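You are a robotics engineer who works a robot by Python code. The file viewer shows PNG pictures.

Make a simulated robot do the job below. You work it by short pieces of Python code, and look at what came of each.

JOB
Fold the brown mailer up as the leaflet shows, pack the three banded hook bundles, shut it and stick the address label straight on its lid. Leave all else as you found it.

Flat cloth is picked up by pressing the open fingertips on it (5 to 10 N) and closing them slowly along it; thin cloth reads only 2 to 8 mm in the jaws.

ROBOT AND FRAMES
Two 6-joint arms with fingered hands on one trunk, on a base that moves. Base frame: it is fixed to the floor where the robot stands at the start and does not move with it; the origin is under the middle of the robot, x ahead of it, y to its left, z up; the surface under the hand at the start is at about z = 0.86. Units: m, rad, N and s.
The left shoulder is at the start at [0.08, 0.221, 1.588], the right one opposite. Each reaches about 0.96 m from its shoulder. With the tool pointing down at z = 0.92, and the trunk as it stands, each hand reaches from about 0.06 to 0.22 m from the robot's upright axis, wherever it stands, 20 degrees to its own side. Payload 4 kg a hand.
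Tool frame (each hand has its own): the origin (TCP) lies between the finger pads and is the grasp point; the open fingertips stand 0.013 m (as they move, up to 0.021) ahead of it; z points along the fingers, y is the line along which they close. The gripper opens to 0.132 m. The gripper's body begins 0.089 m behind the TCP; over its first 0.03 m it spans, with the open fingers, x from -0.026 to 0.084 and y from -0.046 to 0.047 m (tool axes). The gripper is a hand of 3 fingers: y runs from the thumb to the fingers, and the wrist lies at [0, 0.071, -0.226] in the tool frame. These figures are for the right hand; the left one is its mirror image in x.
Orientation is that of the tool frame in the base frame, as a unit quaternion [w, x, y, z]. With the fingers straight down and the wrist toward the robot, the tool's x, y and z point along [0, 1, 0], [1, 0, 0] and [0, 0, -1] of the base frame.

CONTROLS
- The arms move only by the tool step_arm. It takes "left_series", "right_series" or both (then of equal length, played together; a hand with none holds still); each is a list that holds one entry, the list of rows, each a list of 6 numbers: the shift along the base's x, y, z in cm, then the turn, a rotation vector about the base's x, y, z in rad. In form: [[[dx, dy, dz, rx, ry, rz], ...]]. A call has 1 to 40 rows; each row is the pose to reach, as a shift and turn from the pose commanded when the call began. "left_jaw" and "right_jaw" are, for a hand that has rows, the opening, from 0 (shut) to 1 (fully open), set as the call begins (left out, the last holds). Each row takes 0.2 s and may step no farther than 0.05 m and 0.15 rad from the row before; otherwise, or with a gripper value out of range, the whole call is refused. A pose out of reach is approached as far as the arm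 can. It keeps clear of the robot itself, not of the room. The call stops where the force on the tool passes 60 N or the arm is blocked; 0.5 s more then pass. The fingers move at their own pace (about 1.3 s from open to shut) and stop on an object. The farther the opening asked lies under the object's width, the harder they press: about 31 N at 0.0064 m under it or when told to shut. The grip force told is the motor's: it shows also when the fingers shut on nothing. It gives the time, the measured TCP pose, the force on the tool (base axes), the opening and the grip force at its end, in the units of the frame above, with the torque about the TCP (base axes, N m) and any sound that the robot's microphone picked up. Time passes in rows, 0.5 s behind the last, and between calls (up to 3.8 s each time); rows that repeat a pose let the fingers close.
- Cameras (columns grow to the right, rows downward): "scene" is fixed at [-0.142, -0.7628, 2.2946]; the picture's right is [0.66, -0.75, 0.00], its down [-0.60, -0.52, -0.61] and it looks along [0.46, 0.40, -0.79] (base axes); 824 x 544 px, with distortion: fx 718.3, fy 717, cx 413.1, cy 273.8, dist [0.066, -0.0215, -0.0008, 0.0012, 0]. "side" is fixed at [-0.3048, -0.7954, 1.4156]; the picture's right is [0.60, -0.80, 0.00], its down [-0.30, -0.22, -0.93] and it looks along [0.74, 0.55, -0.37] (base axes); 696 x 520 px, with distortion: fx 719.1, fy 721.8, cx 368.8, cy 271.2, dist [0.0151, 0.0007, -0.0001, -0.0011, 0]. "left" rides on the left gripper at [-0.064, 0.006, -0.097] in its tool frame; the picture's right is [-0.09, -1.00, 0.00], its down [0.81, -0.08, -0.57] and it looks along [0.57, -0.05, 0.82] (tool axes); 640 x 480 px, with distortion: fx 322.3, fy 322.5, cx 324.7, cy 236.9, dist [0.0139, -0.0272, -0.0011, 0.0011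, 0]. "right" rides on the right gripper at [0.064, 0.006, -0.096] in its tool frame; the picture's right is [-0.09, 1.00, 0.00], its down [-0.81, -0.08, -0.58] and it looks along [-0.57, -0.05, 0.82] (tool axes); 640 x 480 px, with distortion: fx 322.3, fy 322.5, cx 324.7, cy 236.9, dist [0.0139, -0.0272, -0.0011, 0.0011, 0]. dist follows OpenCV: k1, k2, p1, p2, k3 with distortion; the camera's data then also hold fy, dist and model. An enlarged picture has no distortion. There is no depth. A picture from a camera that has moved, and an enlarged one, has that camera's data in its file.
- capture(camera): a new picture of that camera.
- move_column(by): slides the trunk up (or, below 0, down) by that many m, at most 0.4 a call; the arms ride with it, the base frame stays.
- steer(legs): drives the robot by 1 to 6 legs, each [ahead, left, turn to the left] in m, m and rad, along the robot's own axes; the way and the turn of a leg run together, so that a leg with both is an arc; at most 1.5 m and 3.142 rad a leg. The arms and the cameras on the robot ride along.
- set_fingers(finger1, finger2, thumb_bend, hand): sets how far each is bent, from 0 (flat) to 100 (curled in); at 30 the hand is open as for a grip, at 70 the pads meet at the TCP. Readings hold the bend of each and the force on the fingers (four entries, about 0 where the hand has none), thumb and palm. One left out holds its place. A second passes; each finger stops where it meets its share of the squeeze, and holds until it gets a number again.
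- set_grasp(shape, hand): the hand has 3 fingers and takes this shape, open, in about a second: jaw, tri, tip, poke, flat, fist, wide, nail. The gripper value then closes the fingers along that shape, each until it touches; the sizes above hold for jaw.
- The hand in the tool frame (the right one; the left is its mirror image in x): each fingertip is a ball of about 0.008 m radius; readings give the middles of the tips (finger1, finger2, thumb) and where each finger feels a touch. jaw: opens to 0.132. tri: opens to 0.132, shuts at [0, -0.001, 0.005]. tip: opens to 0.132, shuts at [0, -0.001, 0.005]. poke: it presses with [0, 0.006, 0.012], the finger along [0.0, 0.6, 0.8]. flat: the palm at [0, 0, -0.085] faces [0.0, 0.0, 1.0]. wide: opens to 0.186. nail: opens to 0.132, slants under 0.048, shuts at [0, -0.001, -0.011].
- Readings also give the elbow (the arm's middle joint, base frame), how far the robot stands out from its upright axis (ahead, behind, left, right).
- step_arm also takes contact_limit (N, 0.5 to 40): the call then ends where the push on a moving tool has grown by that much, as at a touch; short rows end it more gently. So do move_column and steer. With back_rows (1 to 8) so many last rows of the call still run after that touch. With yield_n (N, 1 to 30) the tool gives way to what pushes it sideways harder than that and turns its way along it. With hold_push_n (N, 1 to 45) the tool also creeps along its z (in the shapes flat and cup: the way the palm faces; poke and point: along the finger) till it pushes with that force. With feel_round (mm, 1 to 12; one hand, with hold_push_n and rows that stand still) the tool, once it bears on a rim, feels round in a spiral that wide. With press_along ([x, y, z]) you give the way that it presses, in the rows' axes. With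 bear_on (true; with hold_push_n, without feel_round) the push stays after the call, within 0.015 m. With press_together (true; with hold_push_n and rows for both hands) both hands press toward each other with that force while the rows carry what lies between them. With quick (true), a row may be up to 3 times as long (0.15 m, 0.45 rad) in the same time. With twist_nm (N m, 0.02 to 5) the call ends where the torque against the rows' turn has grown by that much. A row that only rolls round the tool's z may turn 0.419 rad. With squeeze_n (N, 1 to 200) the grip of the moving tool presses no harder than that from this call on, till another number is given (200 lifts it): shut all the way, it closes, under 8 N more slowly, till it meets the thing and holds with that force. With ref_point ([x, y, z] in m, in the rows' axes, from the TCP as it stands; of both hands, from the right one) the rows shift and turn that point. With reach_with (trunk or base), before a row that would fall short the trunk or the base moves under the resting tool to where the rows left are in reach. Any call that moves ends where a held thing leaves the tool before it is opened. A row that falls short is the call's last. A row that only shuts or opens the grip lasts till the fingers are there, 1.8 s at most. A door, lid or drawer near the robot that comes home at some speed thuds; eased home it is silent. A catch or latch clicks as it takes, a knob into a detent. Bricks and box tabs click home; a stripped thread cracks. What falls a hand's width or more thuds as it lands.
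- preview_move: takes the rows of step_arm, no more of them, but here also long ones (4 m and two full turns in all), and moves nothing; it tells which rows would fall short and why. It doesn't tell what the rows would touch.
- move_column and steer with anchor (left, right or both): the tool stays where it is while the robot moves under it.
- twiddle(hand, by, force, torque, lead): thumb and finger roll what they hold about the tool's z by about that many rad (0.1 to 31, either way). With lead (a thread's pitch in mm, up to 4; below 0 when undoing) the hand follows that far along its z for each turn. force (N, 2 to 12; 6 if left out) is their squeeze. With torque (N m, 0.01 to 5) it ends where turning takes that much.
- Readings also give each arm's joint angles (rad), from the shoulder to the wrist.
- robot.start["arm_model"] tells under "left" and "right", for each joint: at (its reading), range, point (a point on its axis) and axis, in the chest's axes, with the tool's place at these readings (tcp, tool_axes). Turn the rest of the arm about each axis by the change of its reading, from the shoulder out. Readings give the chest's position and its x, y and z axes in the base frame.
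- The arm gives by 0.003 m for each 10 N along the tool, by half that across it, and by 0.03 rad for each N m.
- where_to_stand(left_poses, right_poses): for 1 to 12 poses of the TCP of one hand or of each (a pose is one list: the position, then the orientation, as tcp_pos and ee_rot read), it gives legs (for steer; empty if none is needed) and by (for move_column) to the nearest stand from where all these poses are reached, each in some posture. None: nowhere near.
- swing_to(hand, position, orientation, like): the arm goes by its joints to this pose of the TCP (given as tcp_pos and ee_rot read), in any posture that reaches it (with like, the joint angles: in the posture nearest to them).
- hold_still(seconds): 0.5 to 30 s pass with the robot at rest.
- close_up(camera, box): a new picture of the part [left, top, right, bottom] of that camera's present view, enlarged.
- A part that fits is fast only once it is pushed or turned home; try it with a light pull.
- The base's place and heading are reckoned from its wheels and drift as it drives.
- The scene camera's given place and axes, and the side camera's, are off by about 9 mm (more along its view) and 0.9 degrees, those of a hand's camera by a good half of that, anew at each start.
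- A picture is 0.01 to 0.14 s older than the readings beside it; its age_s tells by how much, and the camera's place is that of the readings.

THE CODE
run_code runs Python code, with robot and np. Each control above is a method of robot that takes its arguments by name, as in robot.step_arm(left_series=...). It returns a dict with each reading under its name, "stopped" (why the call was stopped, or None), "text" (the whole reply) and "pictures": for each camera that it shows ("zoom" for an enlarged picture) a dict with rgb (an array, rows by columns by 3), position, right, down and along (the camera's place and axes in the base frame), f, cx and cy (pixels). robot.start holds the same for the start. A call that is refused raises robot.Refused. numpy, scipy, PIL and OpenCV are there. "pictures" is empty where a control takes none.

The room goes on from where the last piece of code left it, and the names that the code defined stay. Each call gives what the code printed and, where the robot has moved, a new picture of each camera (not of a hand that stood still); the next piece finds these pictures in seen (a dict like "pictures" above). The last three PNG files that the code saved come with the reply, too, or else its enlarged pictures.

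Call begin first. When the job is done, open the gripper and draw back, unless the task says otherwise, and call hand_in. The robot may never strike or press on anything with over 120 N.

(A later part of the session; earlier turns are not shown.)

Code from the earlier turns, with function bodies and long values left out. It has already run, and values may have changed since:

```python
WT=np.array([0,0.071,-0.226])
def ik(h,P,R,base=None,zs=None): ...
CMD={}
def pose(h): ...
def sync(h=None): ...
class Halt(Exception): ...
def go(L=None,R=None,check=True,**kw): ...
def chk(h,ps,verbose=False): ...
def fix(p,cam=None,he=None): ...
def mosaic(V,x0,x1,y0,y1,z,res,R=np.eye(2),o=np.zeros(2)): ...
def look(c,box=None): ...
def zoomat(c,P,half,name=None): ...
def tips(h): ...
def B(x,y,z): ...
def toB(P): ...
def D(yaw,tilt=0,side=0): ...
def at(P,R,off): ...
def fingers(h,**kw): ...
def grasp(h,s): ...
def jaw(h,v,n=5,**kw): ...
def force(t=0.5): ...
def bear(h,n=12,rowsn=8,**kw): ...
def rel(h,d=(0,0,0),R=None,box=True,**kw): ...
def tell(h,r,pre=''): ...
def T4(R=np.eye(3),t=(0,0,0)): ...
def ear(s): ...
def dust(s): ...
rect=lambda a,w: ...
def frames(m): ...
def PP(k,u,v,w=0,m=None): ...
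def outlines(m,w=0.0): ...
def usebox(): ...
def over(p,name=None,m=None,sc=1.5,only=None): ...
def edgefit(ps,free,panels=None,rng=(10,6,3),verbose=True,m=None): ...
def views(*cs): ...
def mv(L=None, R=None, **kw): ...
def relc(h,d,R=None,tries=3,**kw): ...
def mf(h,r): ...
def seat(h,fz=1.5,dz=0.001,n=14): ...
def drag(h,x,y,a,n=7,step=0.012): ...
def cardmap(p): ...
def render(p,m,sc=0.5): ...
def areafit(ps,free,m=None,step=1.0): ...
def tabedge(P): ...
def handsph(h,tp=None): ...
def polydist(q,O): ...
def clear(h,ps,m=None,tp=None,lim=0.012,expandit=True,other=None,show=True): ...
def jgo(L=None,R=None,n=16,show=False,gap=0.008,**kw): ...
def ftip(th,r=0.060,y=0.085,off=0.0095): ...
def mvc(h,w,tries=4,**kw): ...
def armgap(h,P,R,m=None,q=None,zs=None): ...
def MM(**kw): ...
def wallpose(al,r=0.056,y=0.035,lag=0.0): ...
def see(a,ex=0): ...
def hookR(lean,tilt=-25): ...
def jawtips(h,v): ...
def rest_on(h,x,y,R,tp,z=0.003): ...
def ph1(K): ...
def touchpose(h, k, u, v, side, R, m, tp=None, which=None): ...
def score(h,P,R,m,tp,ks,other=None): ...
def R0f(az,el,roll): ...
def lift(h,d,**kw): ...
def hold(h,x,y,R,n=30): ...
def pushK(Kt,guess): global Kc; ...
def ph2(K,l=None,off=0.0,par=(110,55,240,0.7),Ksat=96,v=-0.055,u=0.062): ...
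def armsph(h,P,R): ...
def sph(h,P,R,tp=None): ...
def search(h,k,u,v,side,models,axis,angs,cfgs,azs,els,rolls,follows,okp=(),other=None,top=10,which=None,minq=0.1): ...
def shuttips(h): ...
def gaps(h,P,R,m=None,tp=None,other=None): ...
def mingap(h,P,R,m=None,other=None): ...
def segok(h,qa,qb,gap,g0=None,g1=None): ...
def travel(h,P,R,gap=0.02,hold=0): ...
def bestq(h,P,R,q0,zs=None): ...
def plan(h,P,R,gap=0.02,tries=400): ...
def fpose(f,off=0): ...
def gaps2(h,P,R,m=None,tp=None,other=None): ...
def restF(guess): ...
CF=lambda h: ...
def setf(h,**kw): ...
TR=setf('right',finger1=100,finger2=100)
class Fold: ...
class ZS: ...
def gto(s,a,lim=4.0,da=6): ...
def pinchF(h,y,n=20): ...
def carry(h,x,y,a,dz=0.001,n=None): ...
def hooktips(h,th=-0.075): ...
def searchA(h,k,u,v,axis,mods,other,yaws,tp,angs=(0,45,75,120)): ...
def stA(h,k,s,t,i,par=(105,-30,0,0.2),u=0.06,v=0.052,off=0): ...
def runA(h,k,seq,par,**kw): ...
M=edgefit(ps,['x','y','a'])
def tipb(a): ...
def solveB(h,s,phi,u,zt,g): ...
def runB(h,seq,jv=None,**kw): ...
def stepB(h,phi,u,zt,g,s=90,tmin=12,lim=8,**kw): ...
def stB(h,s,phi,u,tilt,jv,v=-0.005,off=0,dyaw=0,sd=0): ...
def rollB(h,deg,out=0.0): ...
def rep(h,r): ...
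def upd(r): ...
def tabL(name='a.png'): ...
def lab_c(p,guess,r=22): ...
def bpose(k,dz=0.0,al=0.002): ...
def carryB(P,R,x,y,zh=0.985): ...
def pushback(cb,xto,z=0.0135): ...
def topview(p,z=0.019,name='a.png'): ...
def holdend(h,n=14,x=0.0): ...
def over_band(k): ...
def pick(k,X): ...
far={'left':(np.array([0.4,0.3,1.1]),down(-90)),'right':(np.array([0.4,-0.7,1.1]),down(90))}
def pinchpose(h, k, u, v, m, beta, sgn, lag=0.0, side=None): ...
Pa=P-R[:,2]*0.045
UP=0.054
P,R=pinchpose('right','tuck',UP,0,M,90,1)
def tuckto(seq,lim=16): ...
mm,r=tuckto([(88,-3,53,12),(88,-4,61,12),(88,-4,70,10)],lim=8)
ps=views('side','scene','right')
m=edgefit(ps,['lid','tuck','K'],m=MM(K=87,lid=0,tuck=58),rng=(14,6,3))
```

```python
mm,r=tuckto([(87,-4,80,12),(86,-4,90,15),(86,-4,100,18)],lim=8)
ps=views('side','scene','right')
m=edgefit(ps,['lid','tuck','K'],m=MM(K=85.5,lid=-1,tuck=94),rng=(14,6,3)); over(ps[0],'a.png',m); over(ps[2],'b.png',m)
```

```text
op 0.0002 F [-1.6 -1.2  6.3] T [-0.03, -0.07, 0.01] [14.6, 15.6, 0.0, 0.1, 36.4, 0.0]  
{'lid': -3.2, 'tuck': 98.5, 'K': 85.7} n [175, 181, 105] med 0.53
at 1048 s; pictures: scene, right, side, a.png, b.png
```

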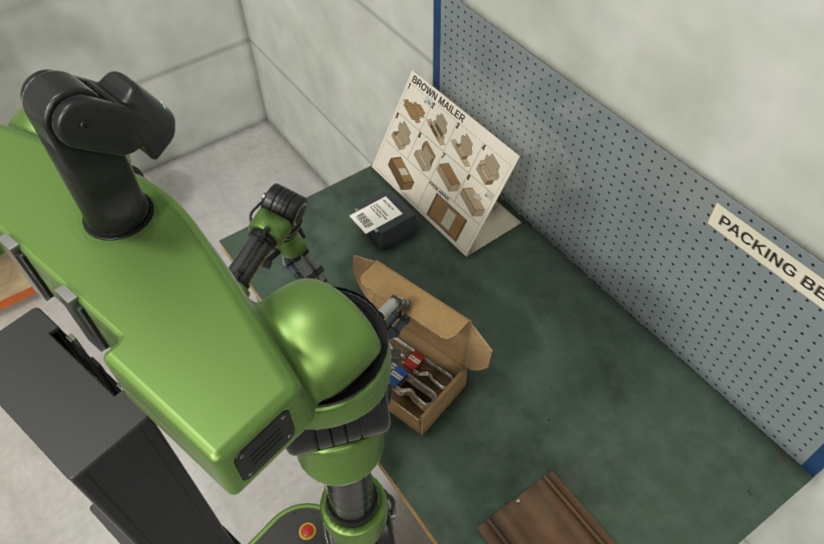

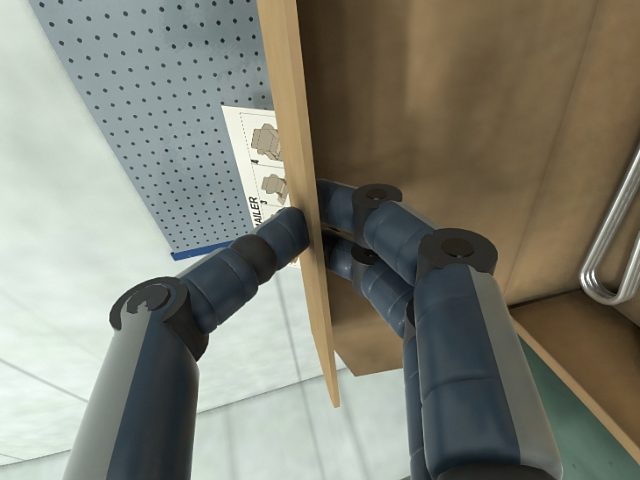

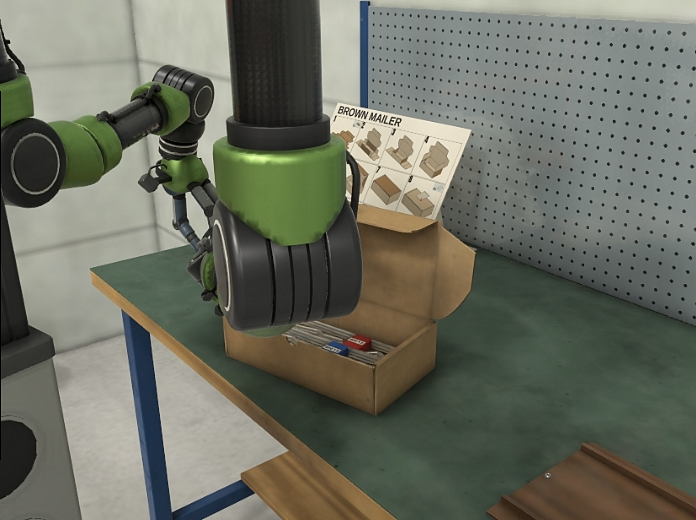

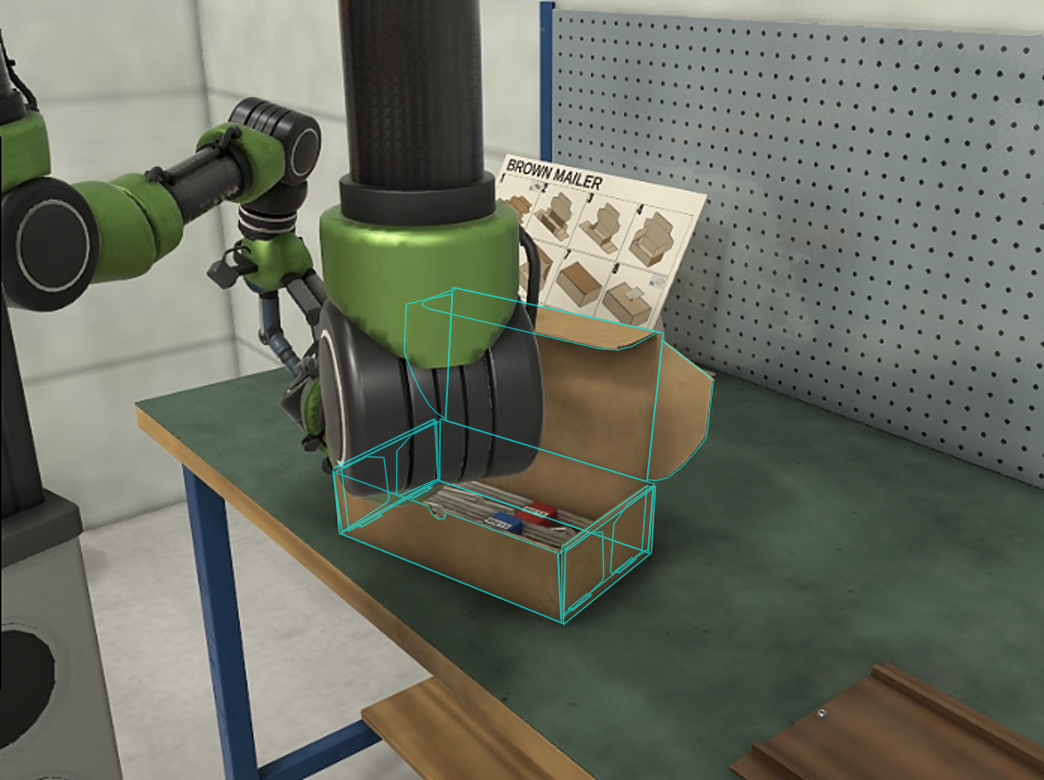

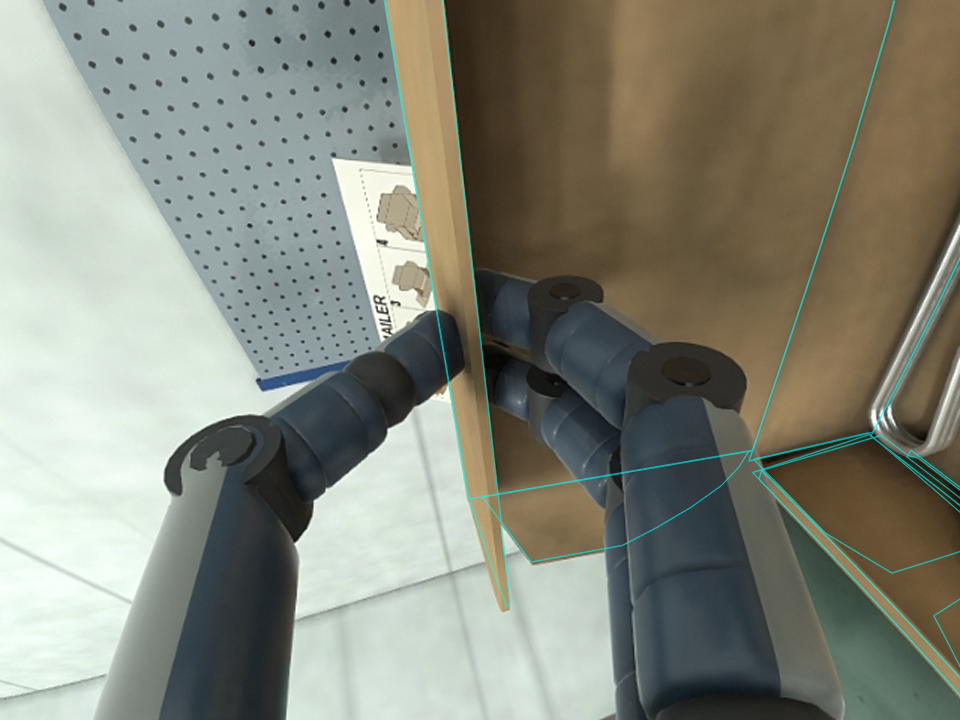

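```python
for s in [(86,-6,88,12),(86,-8,76,8),(86,-10,64,4),(86,-12,56,0)]:
    mm,r=tuckto([s],lim=10); print(s,force(1.0)['right'])
r=jaw('right',0.3,5)
P,R=CMD['right']; go(R=(P-R[:,2]*0.05,R),step=0.015,quiet=True,hold=1)
ps=views('side','scene','right')
m=edgefit(ps,['lid','tuck','K','x','y','a'],m=MM(K=86,lid=-12,tuck=57),rng=(14,6,3)); over(ps[0],'a.png',m); over(ps[2],'b.png',m)
```

```text
op 0.0002 F [-0.9  0.7  2.2] T [-0.03, -0.02, 0.05] [14.8, 16.4, 0.1, 0.0, 33.2, 0.0]  
(86, -6, 88, 12) [-0.71  1.29  2.32]
op 0.0002 F [-0.2  1.4  1.6] T [-0.02, 0.01, 0.02] [13.9, 16.5, 0.0, 0.0, 31.4, 0.0]  
(86, -8, 76, 8) [-0.7   2.4   1.63]
op 0.0002 F [-0.6  1.   0.1] T [0.01, 0.04, 0.02] [14.5, 15.9, 0.0, 0.1, 30.1, 0.0]  
(86, -10, 64, 4) [-0.31  0.79 -0.44]
op 0.0002 F [-0.5 -0.8 -0.2] T [0.0, 0.01, 0.02] [14.3, 16.5, 0.0, 0.0, 29.9, 0.0]  
(86, -12, 56, 0) [-0.67 -0.36 -0.51]
{'lid': -12.7, 'tuck': 41.0, 'K': 92.2, 'x': 0.4434, 'y': -0.1731, 'a': 1.6} n [169, 237, 86] med 0.77
at 1061 s; pictures: scene, right, side, a.png, b.png
```

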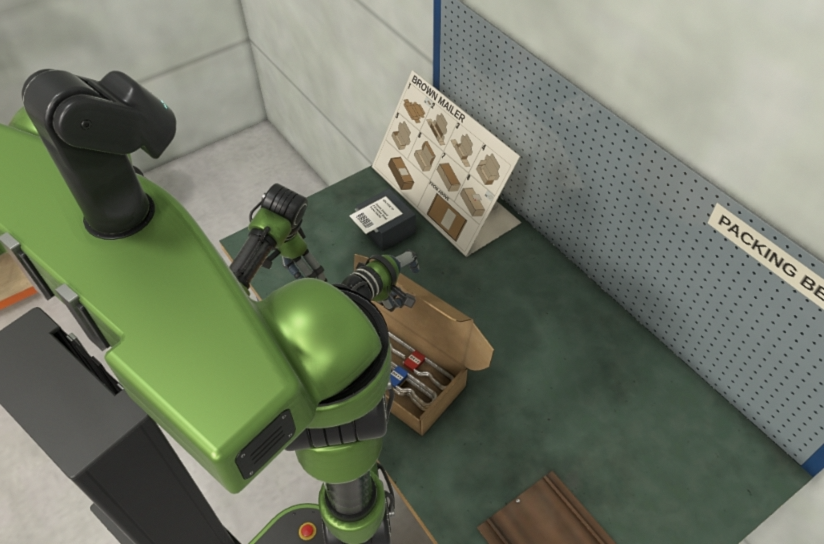

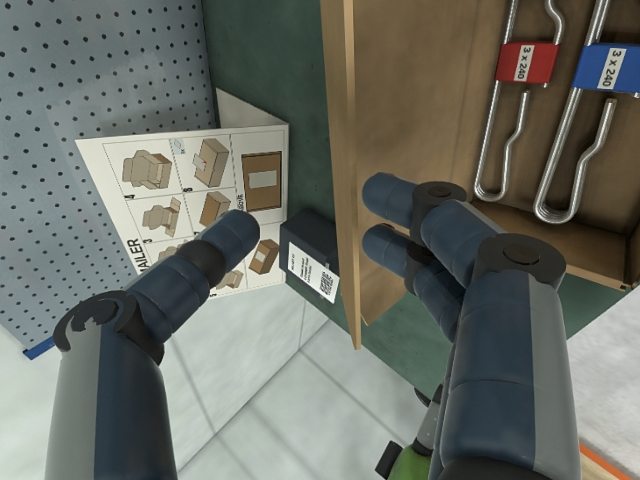

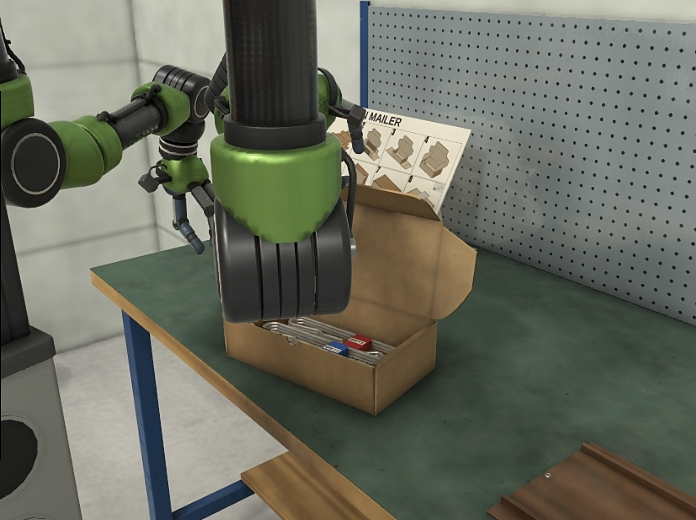

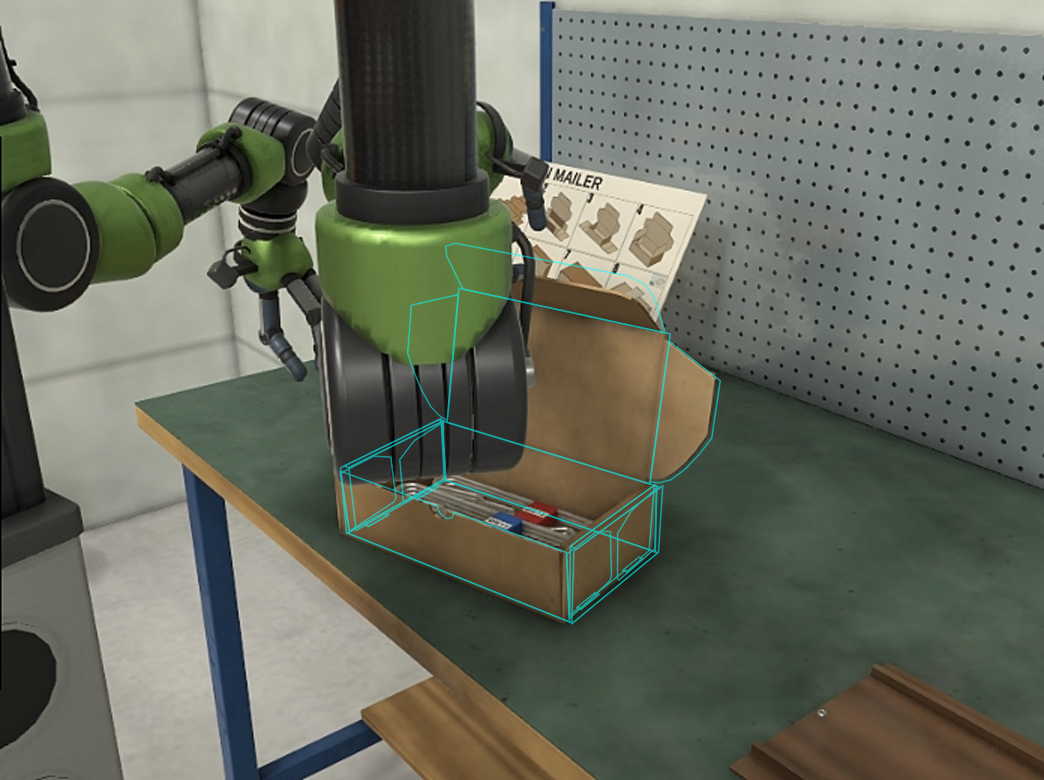

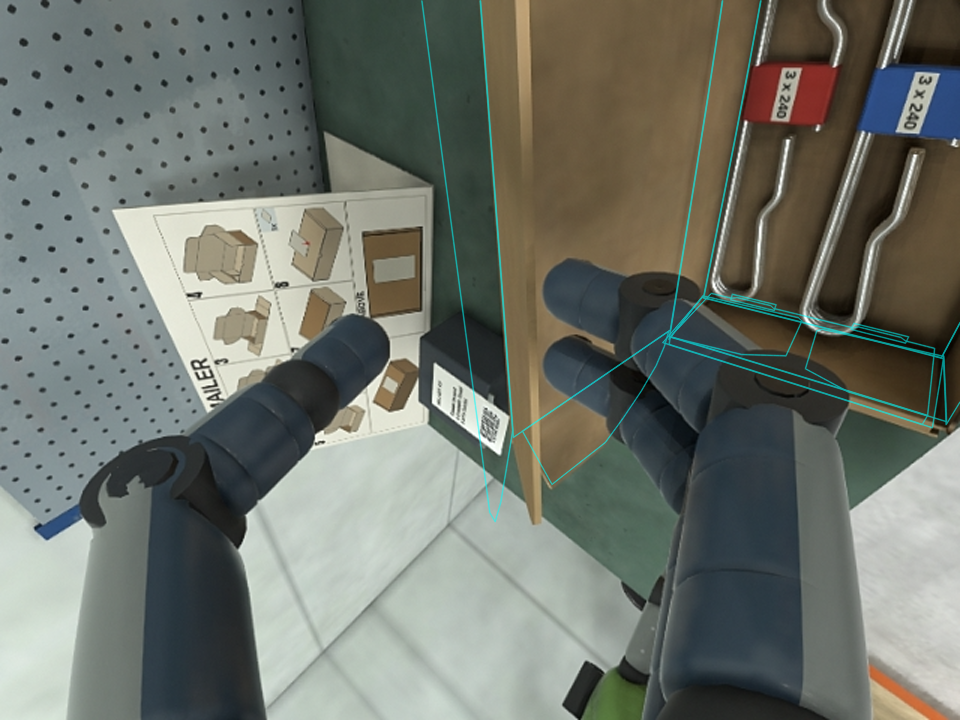

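```python
m=edgefit(ps,['lid','tuck'],m=MM(K=86,lid=-5,tuck=62),rng=(8,5,3)); over(ps[0],'a.png',m); over(ps[2],'b.png',m)
M.update(K=86,lid=m['lid'],tuck=m['tuck'])
l0=M['lid']
angs=[11,40,70,100,124]
modsR=[MM(dR=a,lid=l0+f) for a,f in zip(angs,(0,14,8,0,-3))]
rr=search('right','dR',0.052,0.092,-1,modsR,(0,0,-1),angs,{'rod':TR,'shut':jawtips('right',0)},(30,60,90,120),(15,35,55,75),range(0,360,45),(0,0.4),other=far['left'],top=12)
```

```text
{'lid': -5.4, 'tuck': 58.2} n [173, 164, 98] med 0.99
6 found in 4 s
  gap 2 ik 0.33 dq 8.4 ('rod', 90, 75, 180, 0.4) [1, 2, 2, 2, 2] dR:th_p
  gap 4 ik 0.15 dq 9.8 ('shut', 90, 35, 180, 0.4) [1, 1, 1, 2, 2] dR:f2_m
  gap 1 ik 0.29 dq 9.0 ('rod', 90, 55, 180, 0.4) [1, 2, 2, 2, 2] dR:th_p
  gap 3 ik 0.10 dq 10.6 ('shut', 120, 35, 225, 0.4) [1, 1, 1, 2, 2] dR:f2_m
  gap 0 ik 0.32 dq 9.5 ('shut', 120, 55, 225, 0.4) [1, 1, 1, 2, 2] dR:th_m
  gap 0 ik 0.18 dq 9.9 ('rod', 90, 35, 180, 0.4) [1, 2, 2, 2, 2] dR:th_m
at 1061 s; pictures: a.png, b.png
```

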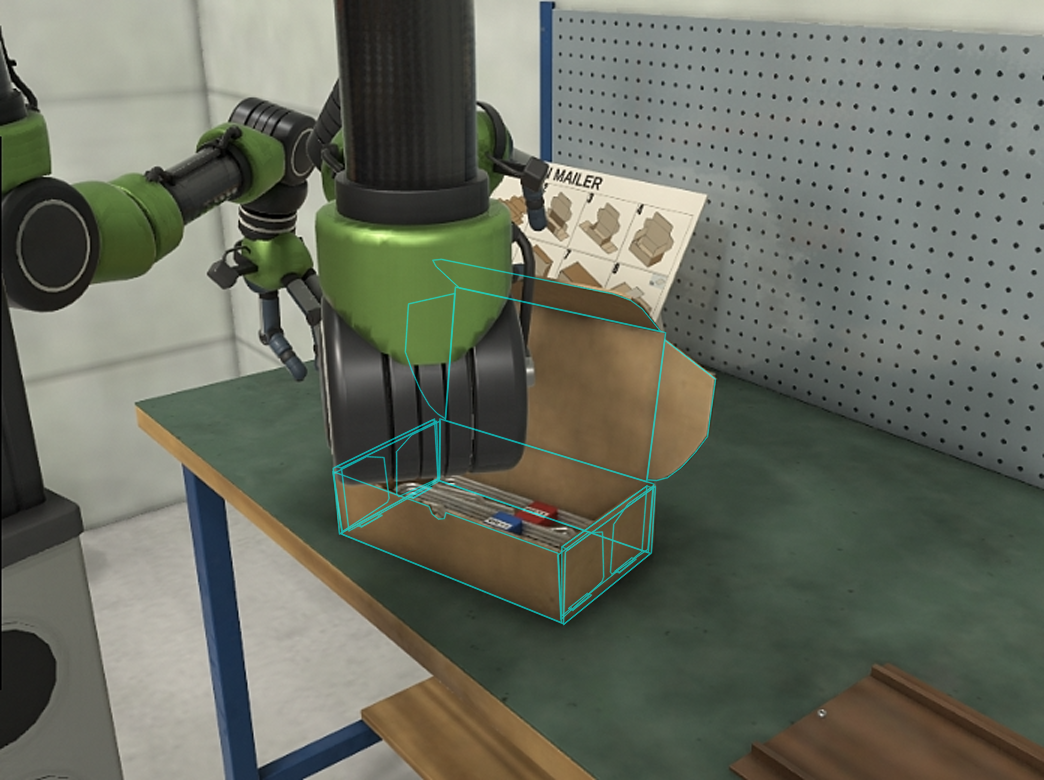

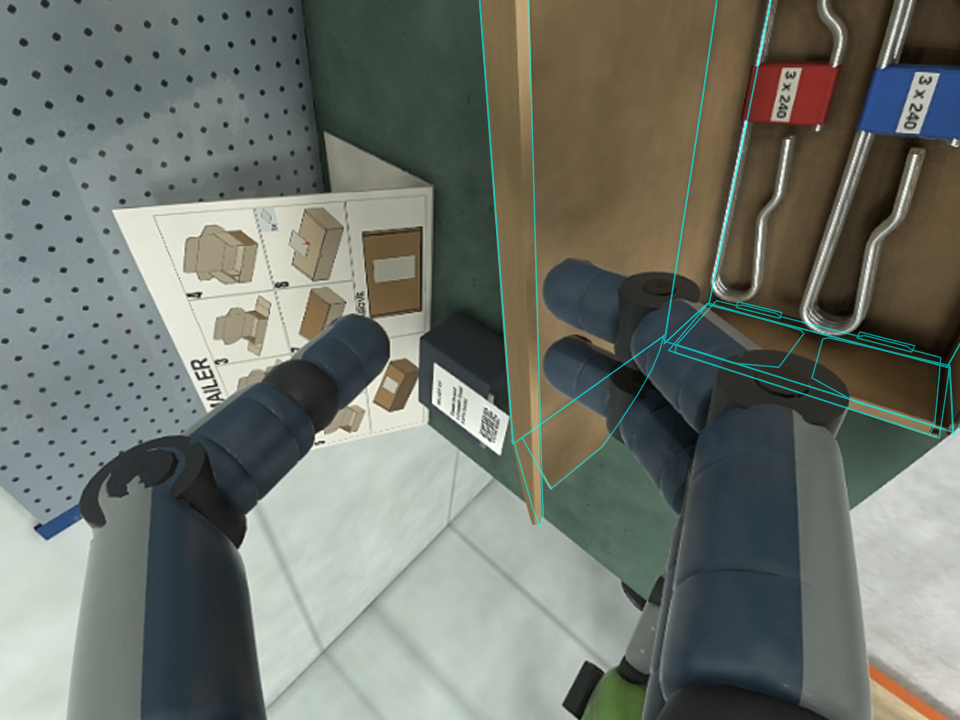

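```python
def dpose(h,th,lid,beta,sgn,lag,u=0.051,s=0.092,K=86):
    k='dR' if h=='right' else 'dL'; sv=1 if h=='right' else -1
    mm=MM(**{k:th,'lid':lid,'K':K}); return pinchpose(h,k,u,s*sv,mm,beta,sgn,lag=lag,side=-sv),mm
for h in ('right','left'):
  o='left' if h=='right' else 'right'; k='dR' if h=='right' else 'dL'
  for beta in (90,70,55,40):
    for sgn in (1,-1):
        ok=[]
        for th,f,lag in ((M[k],0,-10),(40,12,0),(70,6,8),(100,0,15),(124,0,20)):
            (P,R),mm=dpose(h,th,l0+f,beta,sgn,lag); ss=[t for t in ik(h,P,R) if t[1][4]<0]
            if not ss: break
            g=gaps(h,P,R,mm,jawtips(h,0.03),far[o]); g.pop(k); kk=min(g,key=lambda k:g[k][0])
            ok.append((ss[0][0],ss[0][1],g[kk][0],kk+':'+g[kk][1],(P+R@WT)[0]))
        if len(ok)==5: 
            print(h,beta,sgn,'ik',np.round([x[0] for x in ok],2),'q3',np.round([x[1][3] for x in ok],1),'q4',np.round([x[1][4] for x in ok],1),'q5',np.round([x[1][5] for x in ok],1),'gap %.0f'%(1e3*min(x[2] for x in ok)),min(ok,key=lambda x:x[2])[3],'wx %.2f'%min(x[4] for x in ok))
```

```text
right 90 1 ik [0.13 0.46 0.69 0.65 0.21] q3 [ 1.7  2.4 -2.2 -1.5 -1.4] q4 [-0.9 -0.7 -0.6 -1.4 -1.8] q5 [2.9 2.2 0.7 0.2 0.2] gap 29 tR:cam wx 0.25
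right 70 1 ik [-0.08  0.28  0.69  0.64  0.21] q3 [ 1.1  1.7 -1.3 -1.2 -1.2] q4 [-0.8 -0.4 -0.5 -1.4 -1.8] q5 [-3.1  2.7 -0.4 -0.3 -0.2] gap 26 lid:f2_d wx 0.26
right 70 -1 ik [-0.17  0.1   0.55  0.71  0.74] q3 [ 1.1  1.2  1.3  1.1 -0.1] q4 [-2.2 -1.9 -1.5 -0.7 -0.3] q5 [-0.2 -0.2  0.1  0.6  2. ] gap 31 lid:th_d wx 0.28
right 55 1 ik [0.14 0.44 0.62 0.54 0.15] q3 [ 0.7  0.5 -0.8 -1.  -1. ] q4 [-0.9 -0.3 -0.8 -1.5 -1.9] q5 [-2.9 -2.6 -1.  -0.7 -0.5] gap 23 lid:f2_d wx 0.29
right 55 -1 ik [-0.2   0.09  0.49  0.62  0.64] q3 [1.  1.1 1.1 0.8 0.2] q4 [-2.2 -1.9 -1.5 -1.  -0.7] q5 [0.1 0.1 0.5 1.1 1.8] gap 23 tuck:cam wx 0.32
right 40 1 ik [0.3  0.61 0.57 0.37 0.06] q3 [ 0.4 -0.1 -0.7 -0.8 -0.9] q4 [-1.  -0.6 -1.1 -1.6 -1.9] q5 [-2.7 -2.1 -1.3 -1.  -0.7] gap 16 tuck:f2_p wx 0.33
right 40 -1 ik [-0.24  0.05  0.37  0.61  0.62] q3 [0.8 0.9 0.9 0.7 0.3] q4 [-2.2 -2.  -1.6 -1.3 -1. ] q5 [0.3 0.4 0.8 1.4 1.9] gap 15 tuck:cam wx 0.37
left 90 1 ik [0.17 0.63 0.27 0.75 0.27] q3 [ 1.6  2.2 -2.6 -1.5 -1.4] q4 [-1.2 -0.8 -0.5 -1.3 -1.7] q5 [2.8 2.4 1.1 0.2 0.2] gap 29 tL:cam wx 0.24
left 70 1 ik [-0.01  0.25  0.63  0.72  0.27] q3 [ 1.2  1.6 -1.3 -1.2 -1.2] q4 [-1.2 -0.6 -0.3 -1.3 -1.7] q5 [ 3.   2.7 -0.5 -0.3 -0.2] gap 26 lid:f2_d wx 0.25
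left 55 1 ik [-0.12  0.04  0.58  0.63  0.21] q3 [ 0.9  0.9 -0.7 -1.  -1. ] q4 [-1.1 -0.5 -0.6 -1.4 -1.8] q5 [ 3.1 -3.  -1.2 -0.7 -0.5] gap 23 lid:f2_d wx 0.28
left 55 -1 ik [-0.31 -0.02  0.35  0.59  0.59] q3 [0.7 1.  1.1 0.9 0.4] q4 [-2.3 -2.  -1.7 -1.1 -0.7] q5 [-0.3  0.1  0.4  0.9  1.6] gap 23 tuck:cam wx 0.31
left 40 1 ik [-0.06  0.57  0.52  0.45  0.11] q3 [ 0.6  0.2 -0.6 -0.8 -0.9] q4 [-1.2 -0.6 -1.  -1.6 -1.9] q5 [-3.1 -2.4 -1.5 -1.1 -0.8] gap 16 tuck:f2_p wx 0.32
left 40 -1 ik [-0.36 -0.05  0.25  0.58  0.56] q3 [0.6 0.9 0.9 0.8 0.4] q4 [-2.4 -2.1 -1.8 -1.4 -1. ] q5 [-0.1  0.3  0.7  1.2  1.7] gap 15 tuck:cam wx 0.36
at 1061 s; pictures: none, as the robot has not moved
```

```python
(P,R),mm=dpose('right',M['dR'],M['lid'],40,1,0)
print(ik('right',P,R)[:1])
travel('right',P-R[:,2]*0.05,R,gap=0.015)
holdend('left',n=25,x=-0.005)
sync('right'); go(R=(P-R[:,2]*0.05,R),quiet=True,hold=1)
ps=views('side','scene','right')
m=edgefit(ps,['lid','tuck','dR'],rng=(6,4,3)); over(ps[0],'a.png',m); over(ps[2],'b.png',m)
```

```text
[(0.08324461352768742, array([ 0.1464,  0.0124,  1.6873,  0.5411, -1.0983, -2.9187]))]
{'eFL': (10, 'f1_d'), 'sL': (2, 'f1_d'), 'tL': (0, 'f1_d'), 'iL': (1, 'f1_d'), 'hand': (301, 'arm')}
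op 0.0418 F [-1.1  0.5 17.2] T [-0.76, -0.01, -0.06] [14.1, 14.3, 0.0, 0.0, 0.0, 0.0]  
{'lid': -5.8, 'tuck': 55.9, 'dR': 9.9} n [190, 165, 224] med 1.0
at 1073 s; pictures: scene, right, left, side, a.png, b.png
```

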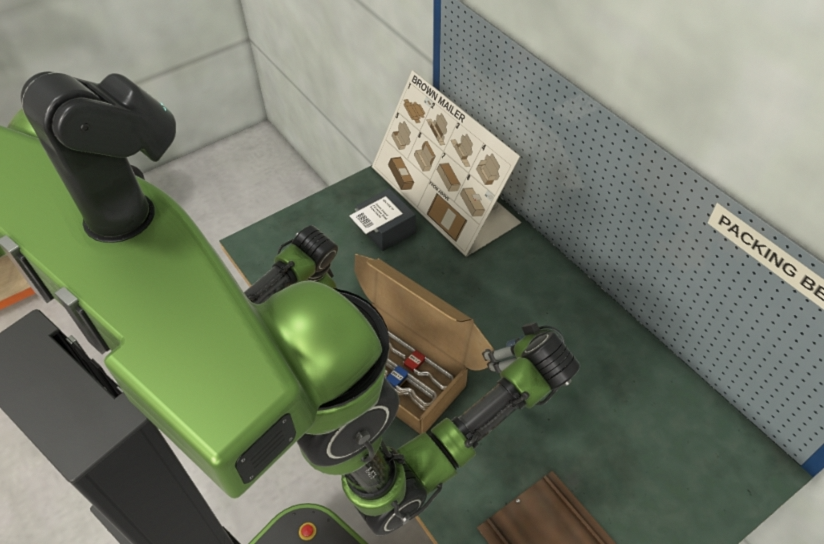

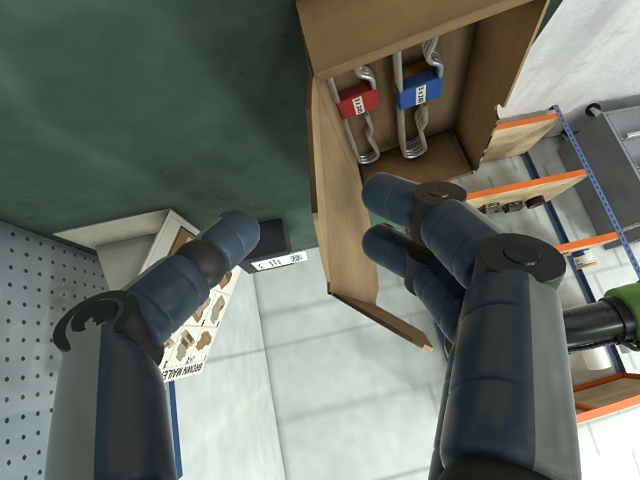

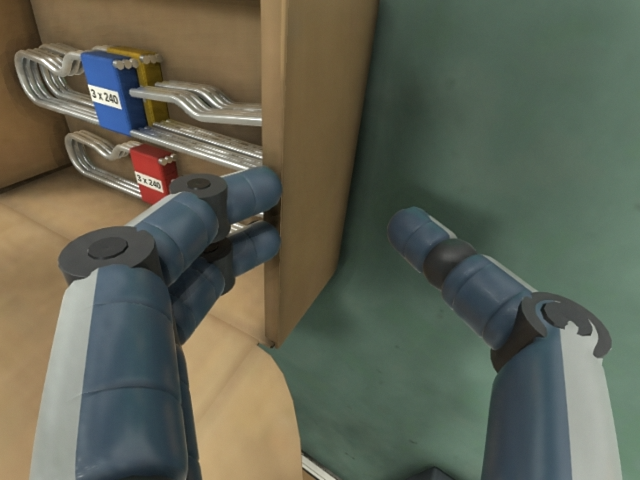

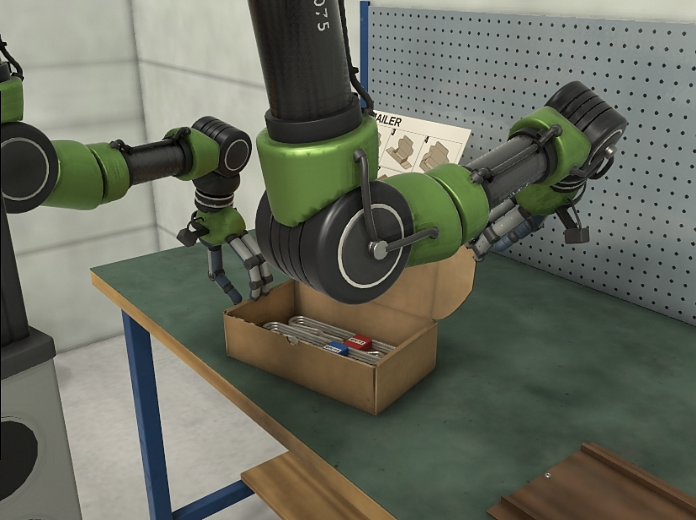

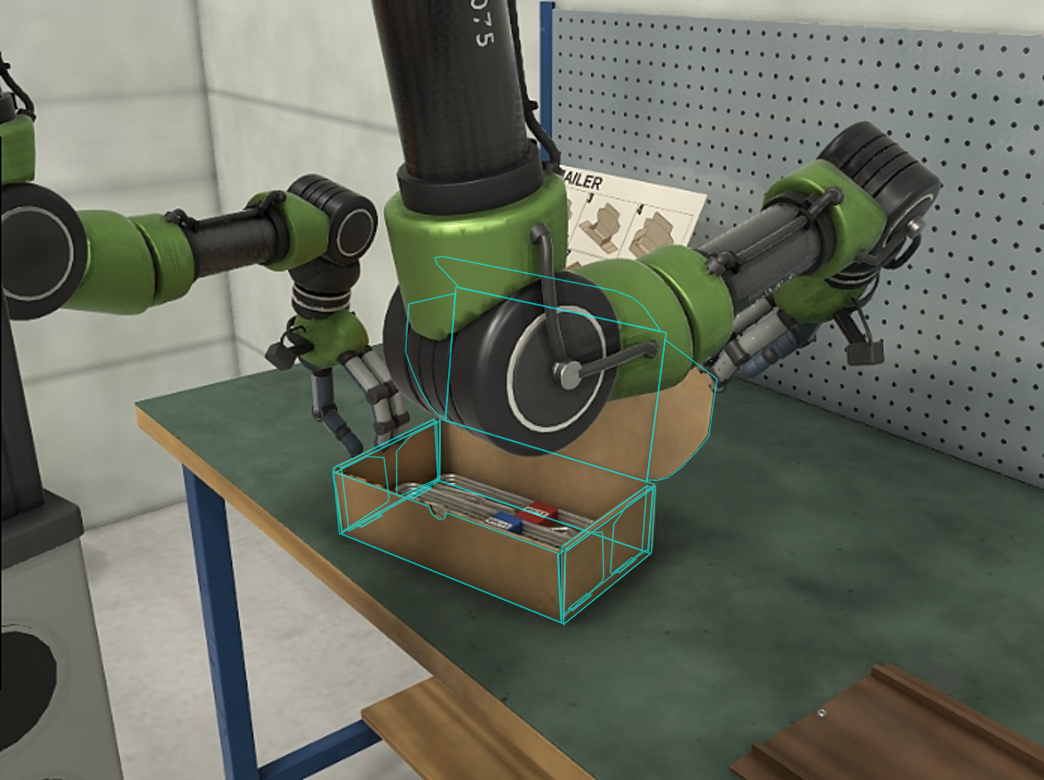

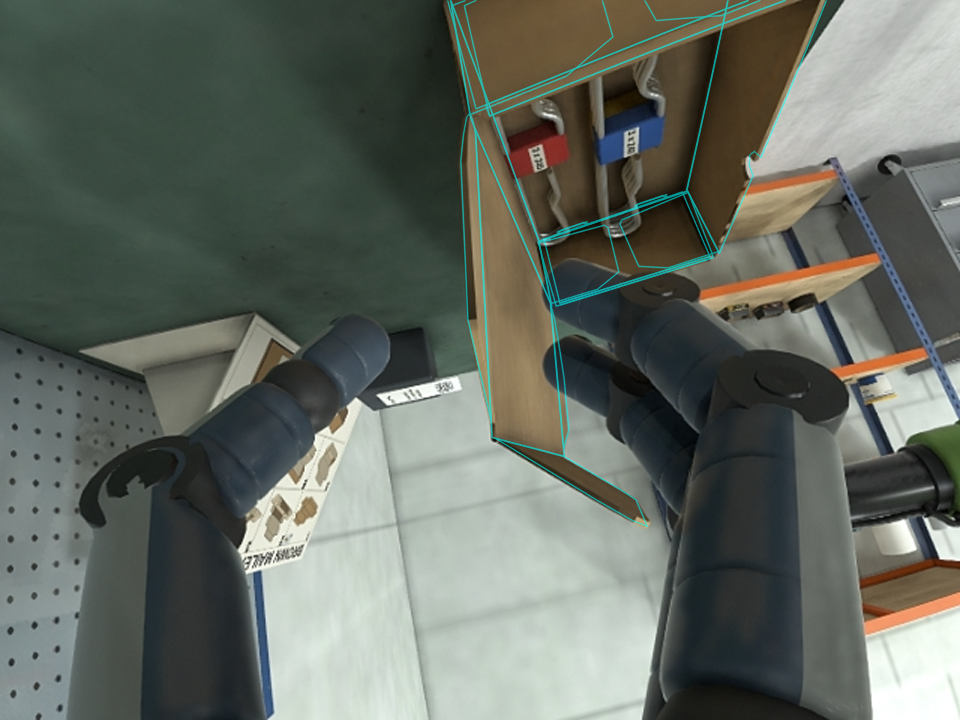

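```python
M.update(lid=-5.6,tuck=57,dR=10); l0=M['lid']
def dustto(h,seq,beta=40,lim=8,out=0.0):
    ws=[]
    for th,f,lag in seq:
        (P,R),mm=dpose(h,th,l0+f,beta,1,lag,u=0.049); ws.append((P+R[:,1]*out,R))
    if not chk(h,ws): raise Halt('ik')
    r=mvc(h,ws,step=0.01,rstep=0.07,hold=2,contact_limit=lim); rep(h,r); return mm,r
(P,R),mm=dpose('right',10,l0,40,1,0,u=0.049)
go(R=(P,R),step=0.012,quiet=True,hold=1)
r=jaw('right',0.0,6,squeeze_n=12); rep('right',r)
mm,r=dustto('right',[(18,5,0),(30,9,0),(45,9,0)])
if not r['stopped']: mm,r=dustto('right',[(60,7,0),(70,5,2),(80,3,4)])
ps=views('side','scene','right')
m=edgefit(ps,['lid','dR'],m=mm,rng=(10,6,3)); over(ps[0],'a.png',m); over(ps[2],'b.png',m)
```

```text
op 0.0 F [-0.1 -0.1 -0. ] T [-0.01, 0.02, 0.03] [4.9, 6.5, 0.0, 0.0, 11.3, 0.0]  
op 0.0 F [ 0.8 -2.2 -0.2] T [0.02, -0.02, 0.01] [4.7, 6.2, 0.0, 0.0, 13.0, 0.0]  
op 0.0 F [ 0.5 -2.3 -2.9] T [0.01, -0.01, -0.02] [5.7, 4.9, 0.0, 0.0, 12.8, 0.0]  
{'lid': -2.6, 'dR': 81.3} n [114, 183, 68] med 1.06
at 1083 s; pictures: scene, right, side, a.png, b.png
```

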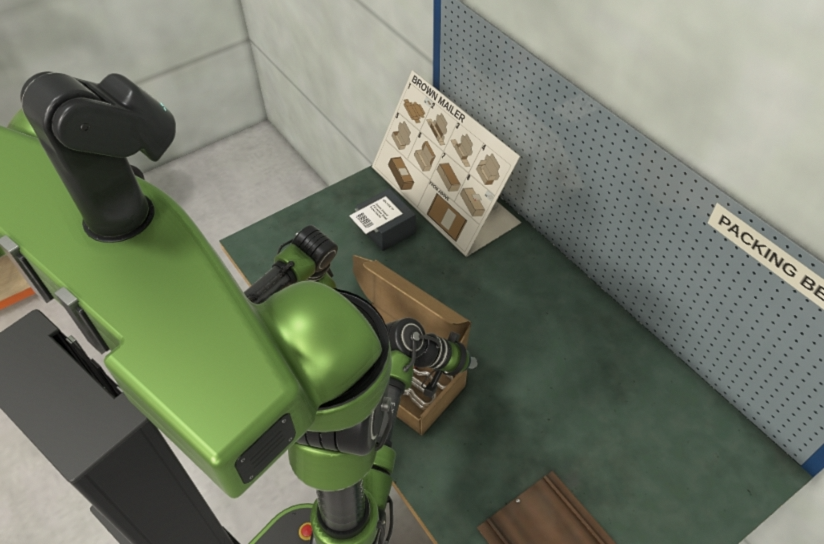

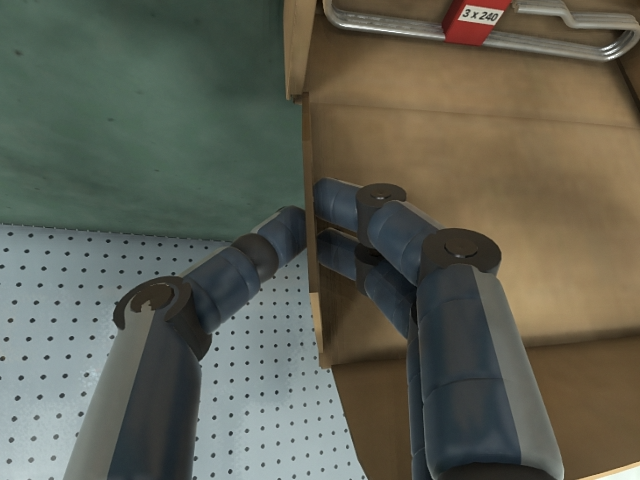

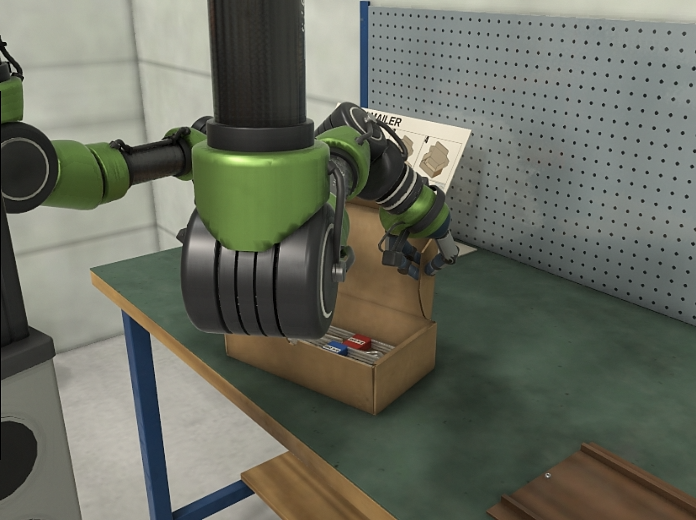

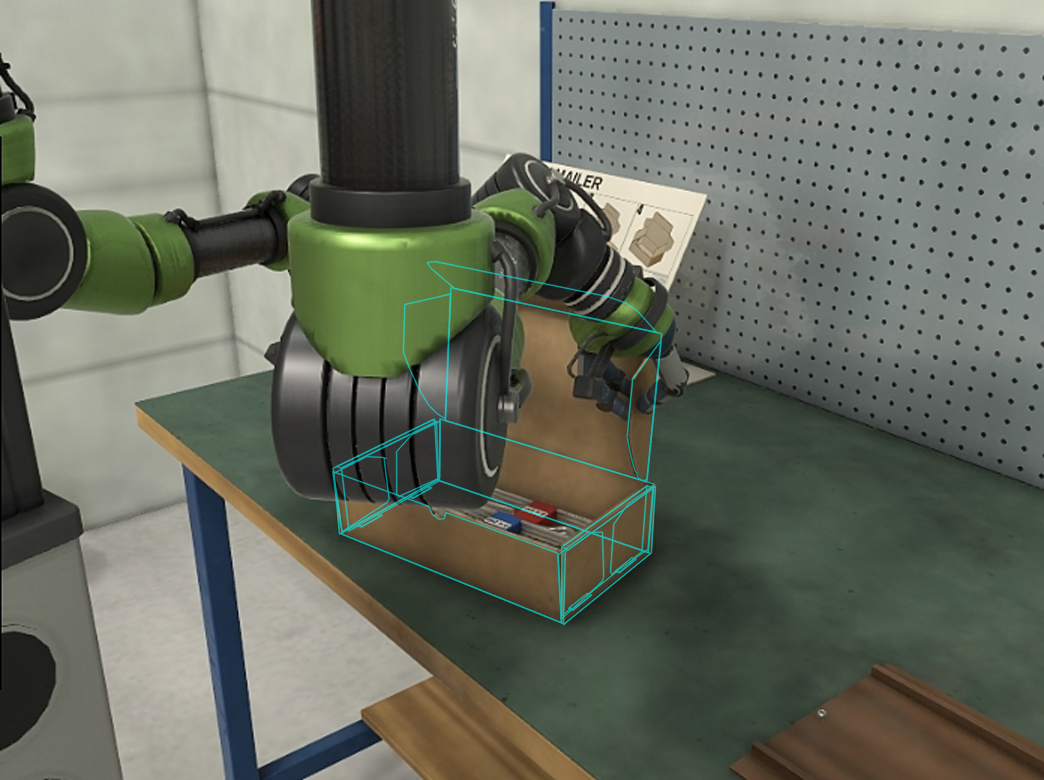

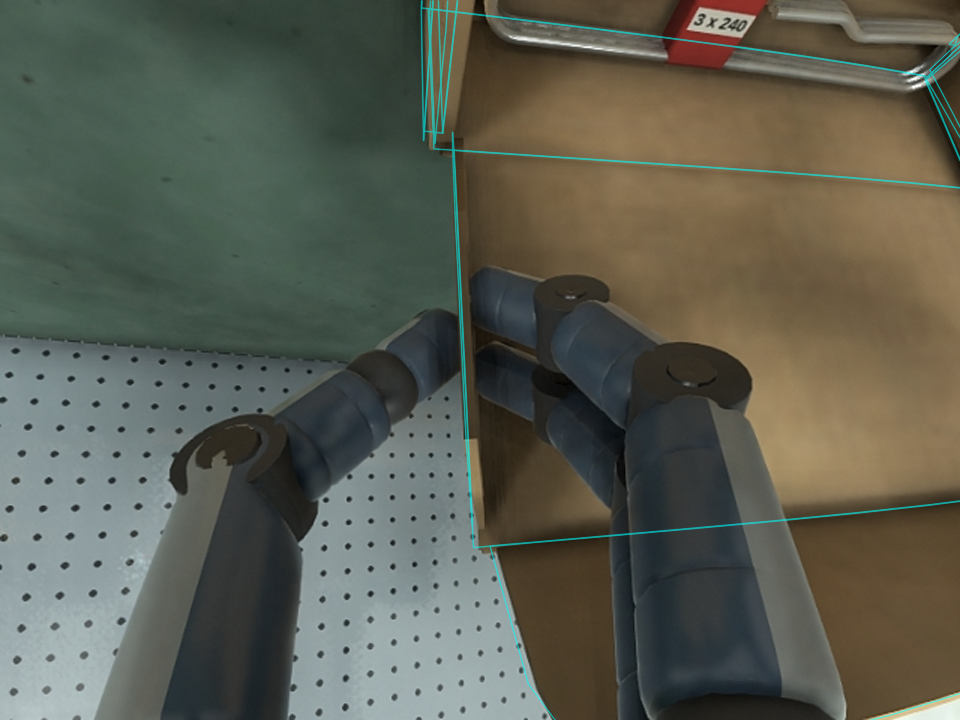

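```python
r=jaw('right',0.1,4)
mm,r=dustto('right',[(85,1,6),(95,0,12),(106,0,17),(118,0,22)],out=0.005)
print(gaps('right',*pose('right'))['hand'])
ps=views('scene','right'); m=edgefit(ps,['lid','dR'],m=mm,rng=(8,5,3)); over(ps[1],'a.png',m)
r=jaw('right',0.2,3)
mm,r=dustto('right',[(105,0,15),(95,0,10),(85,0,5)],out=0.0)
P,R=CMD['right']; go(R=(P-R[:,2]*0.05,R),step=0.015,quiet=True,hold=1)
ps=views('side','scene','right')
m=edgefit(ps,['lid','dR'],m=mm,rng=(8,5,3)); over(ps[0],'b.png',m); over(ps[2],'c.png',m)
```

```text
op 0.0126 F [-0.6 -2.2  0.6] T [-0.02, -0.04, -0.02] [0.0, 0.1, 0.0, 0.0, 2.1, 0.1]  
(np.float64(0.11637524048893662), np.str_('wrist'))
{'lid': -6.4, 'dR': 120.3} n [185, 32] med 0.94
op 0.0253 F [-0.2 -0.2 -0.1] T [-0.02, 0.0, 0.02] [0.0, 0.0, 0.1, 0.0, 0.0, 0.1]  
{'lid': -5.1, 'dR': 80.6} n [128, 185, 82] med 1.0
at 1093 s; pictures: scene, right, side, a.png, b.png, c.png
```

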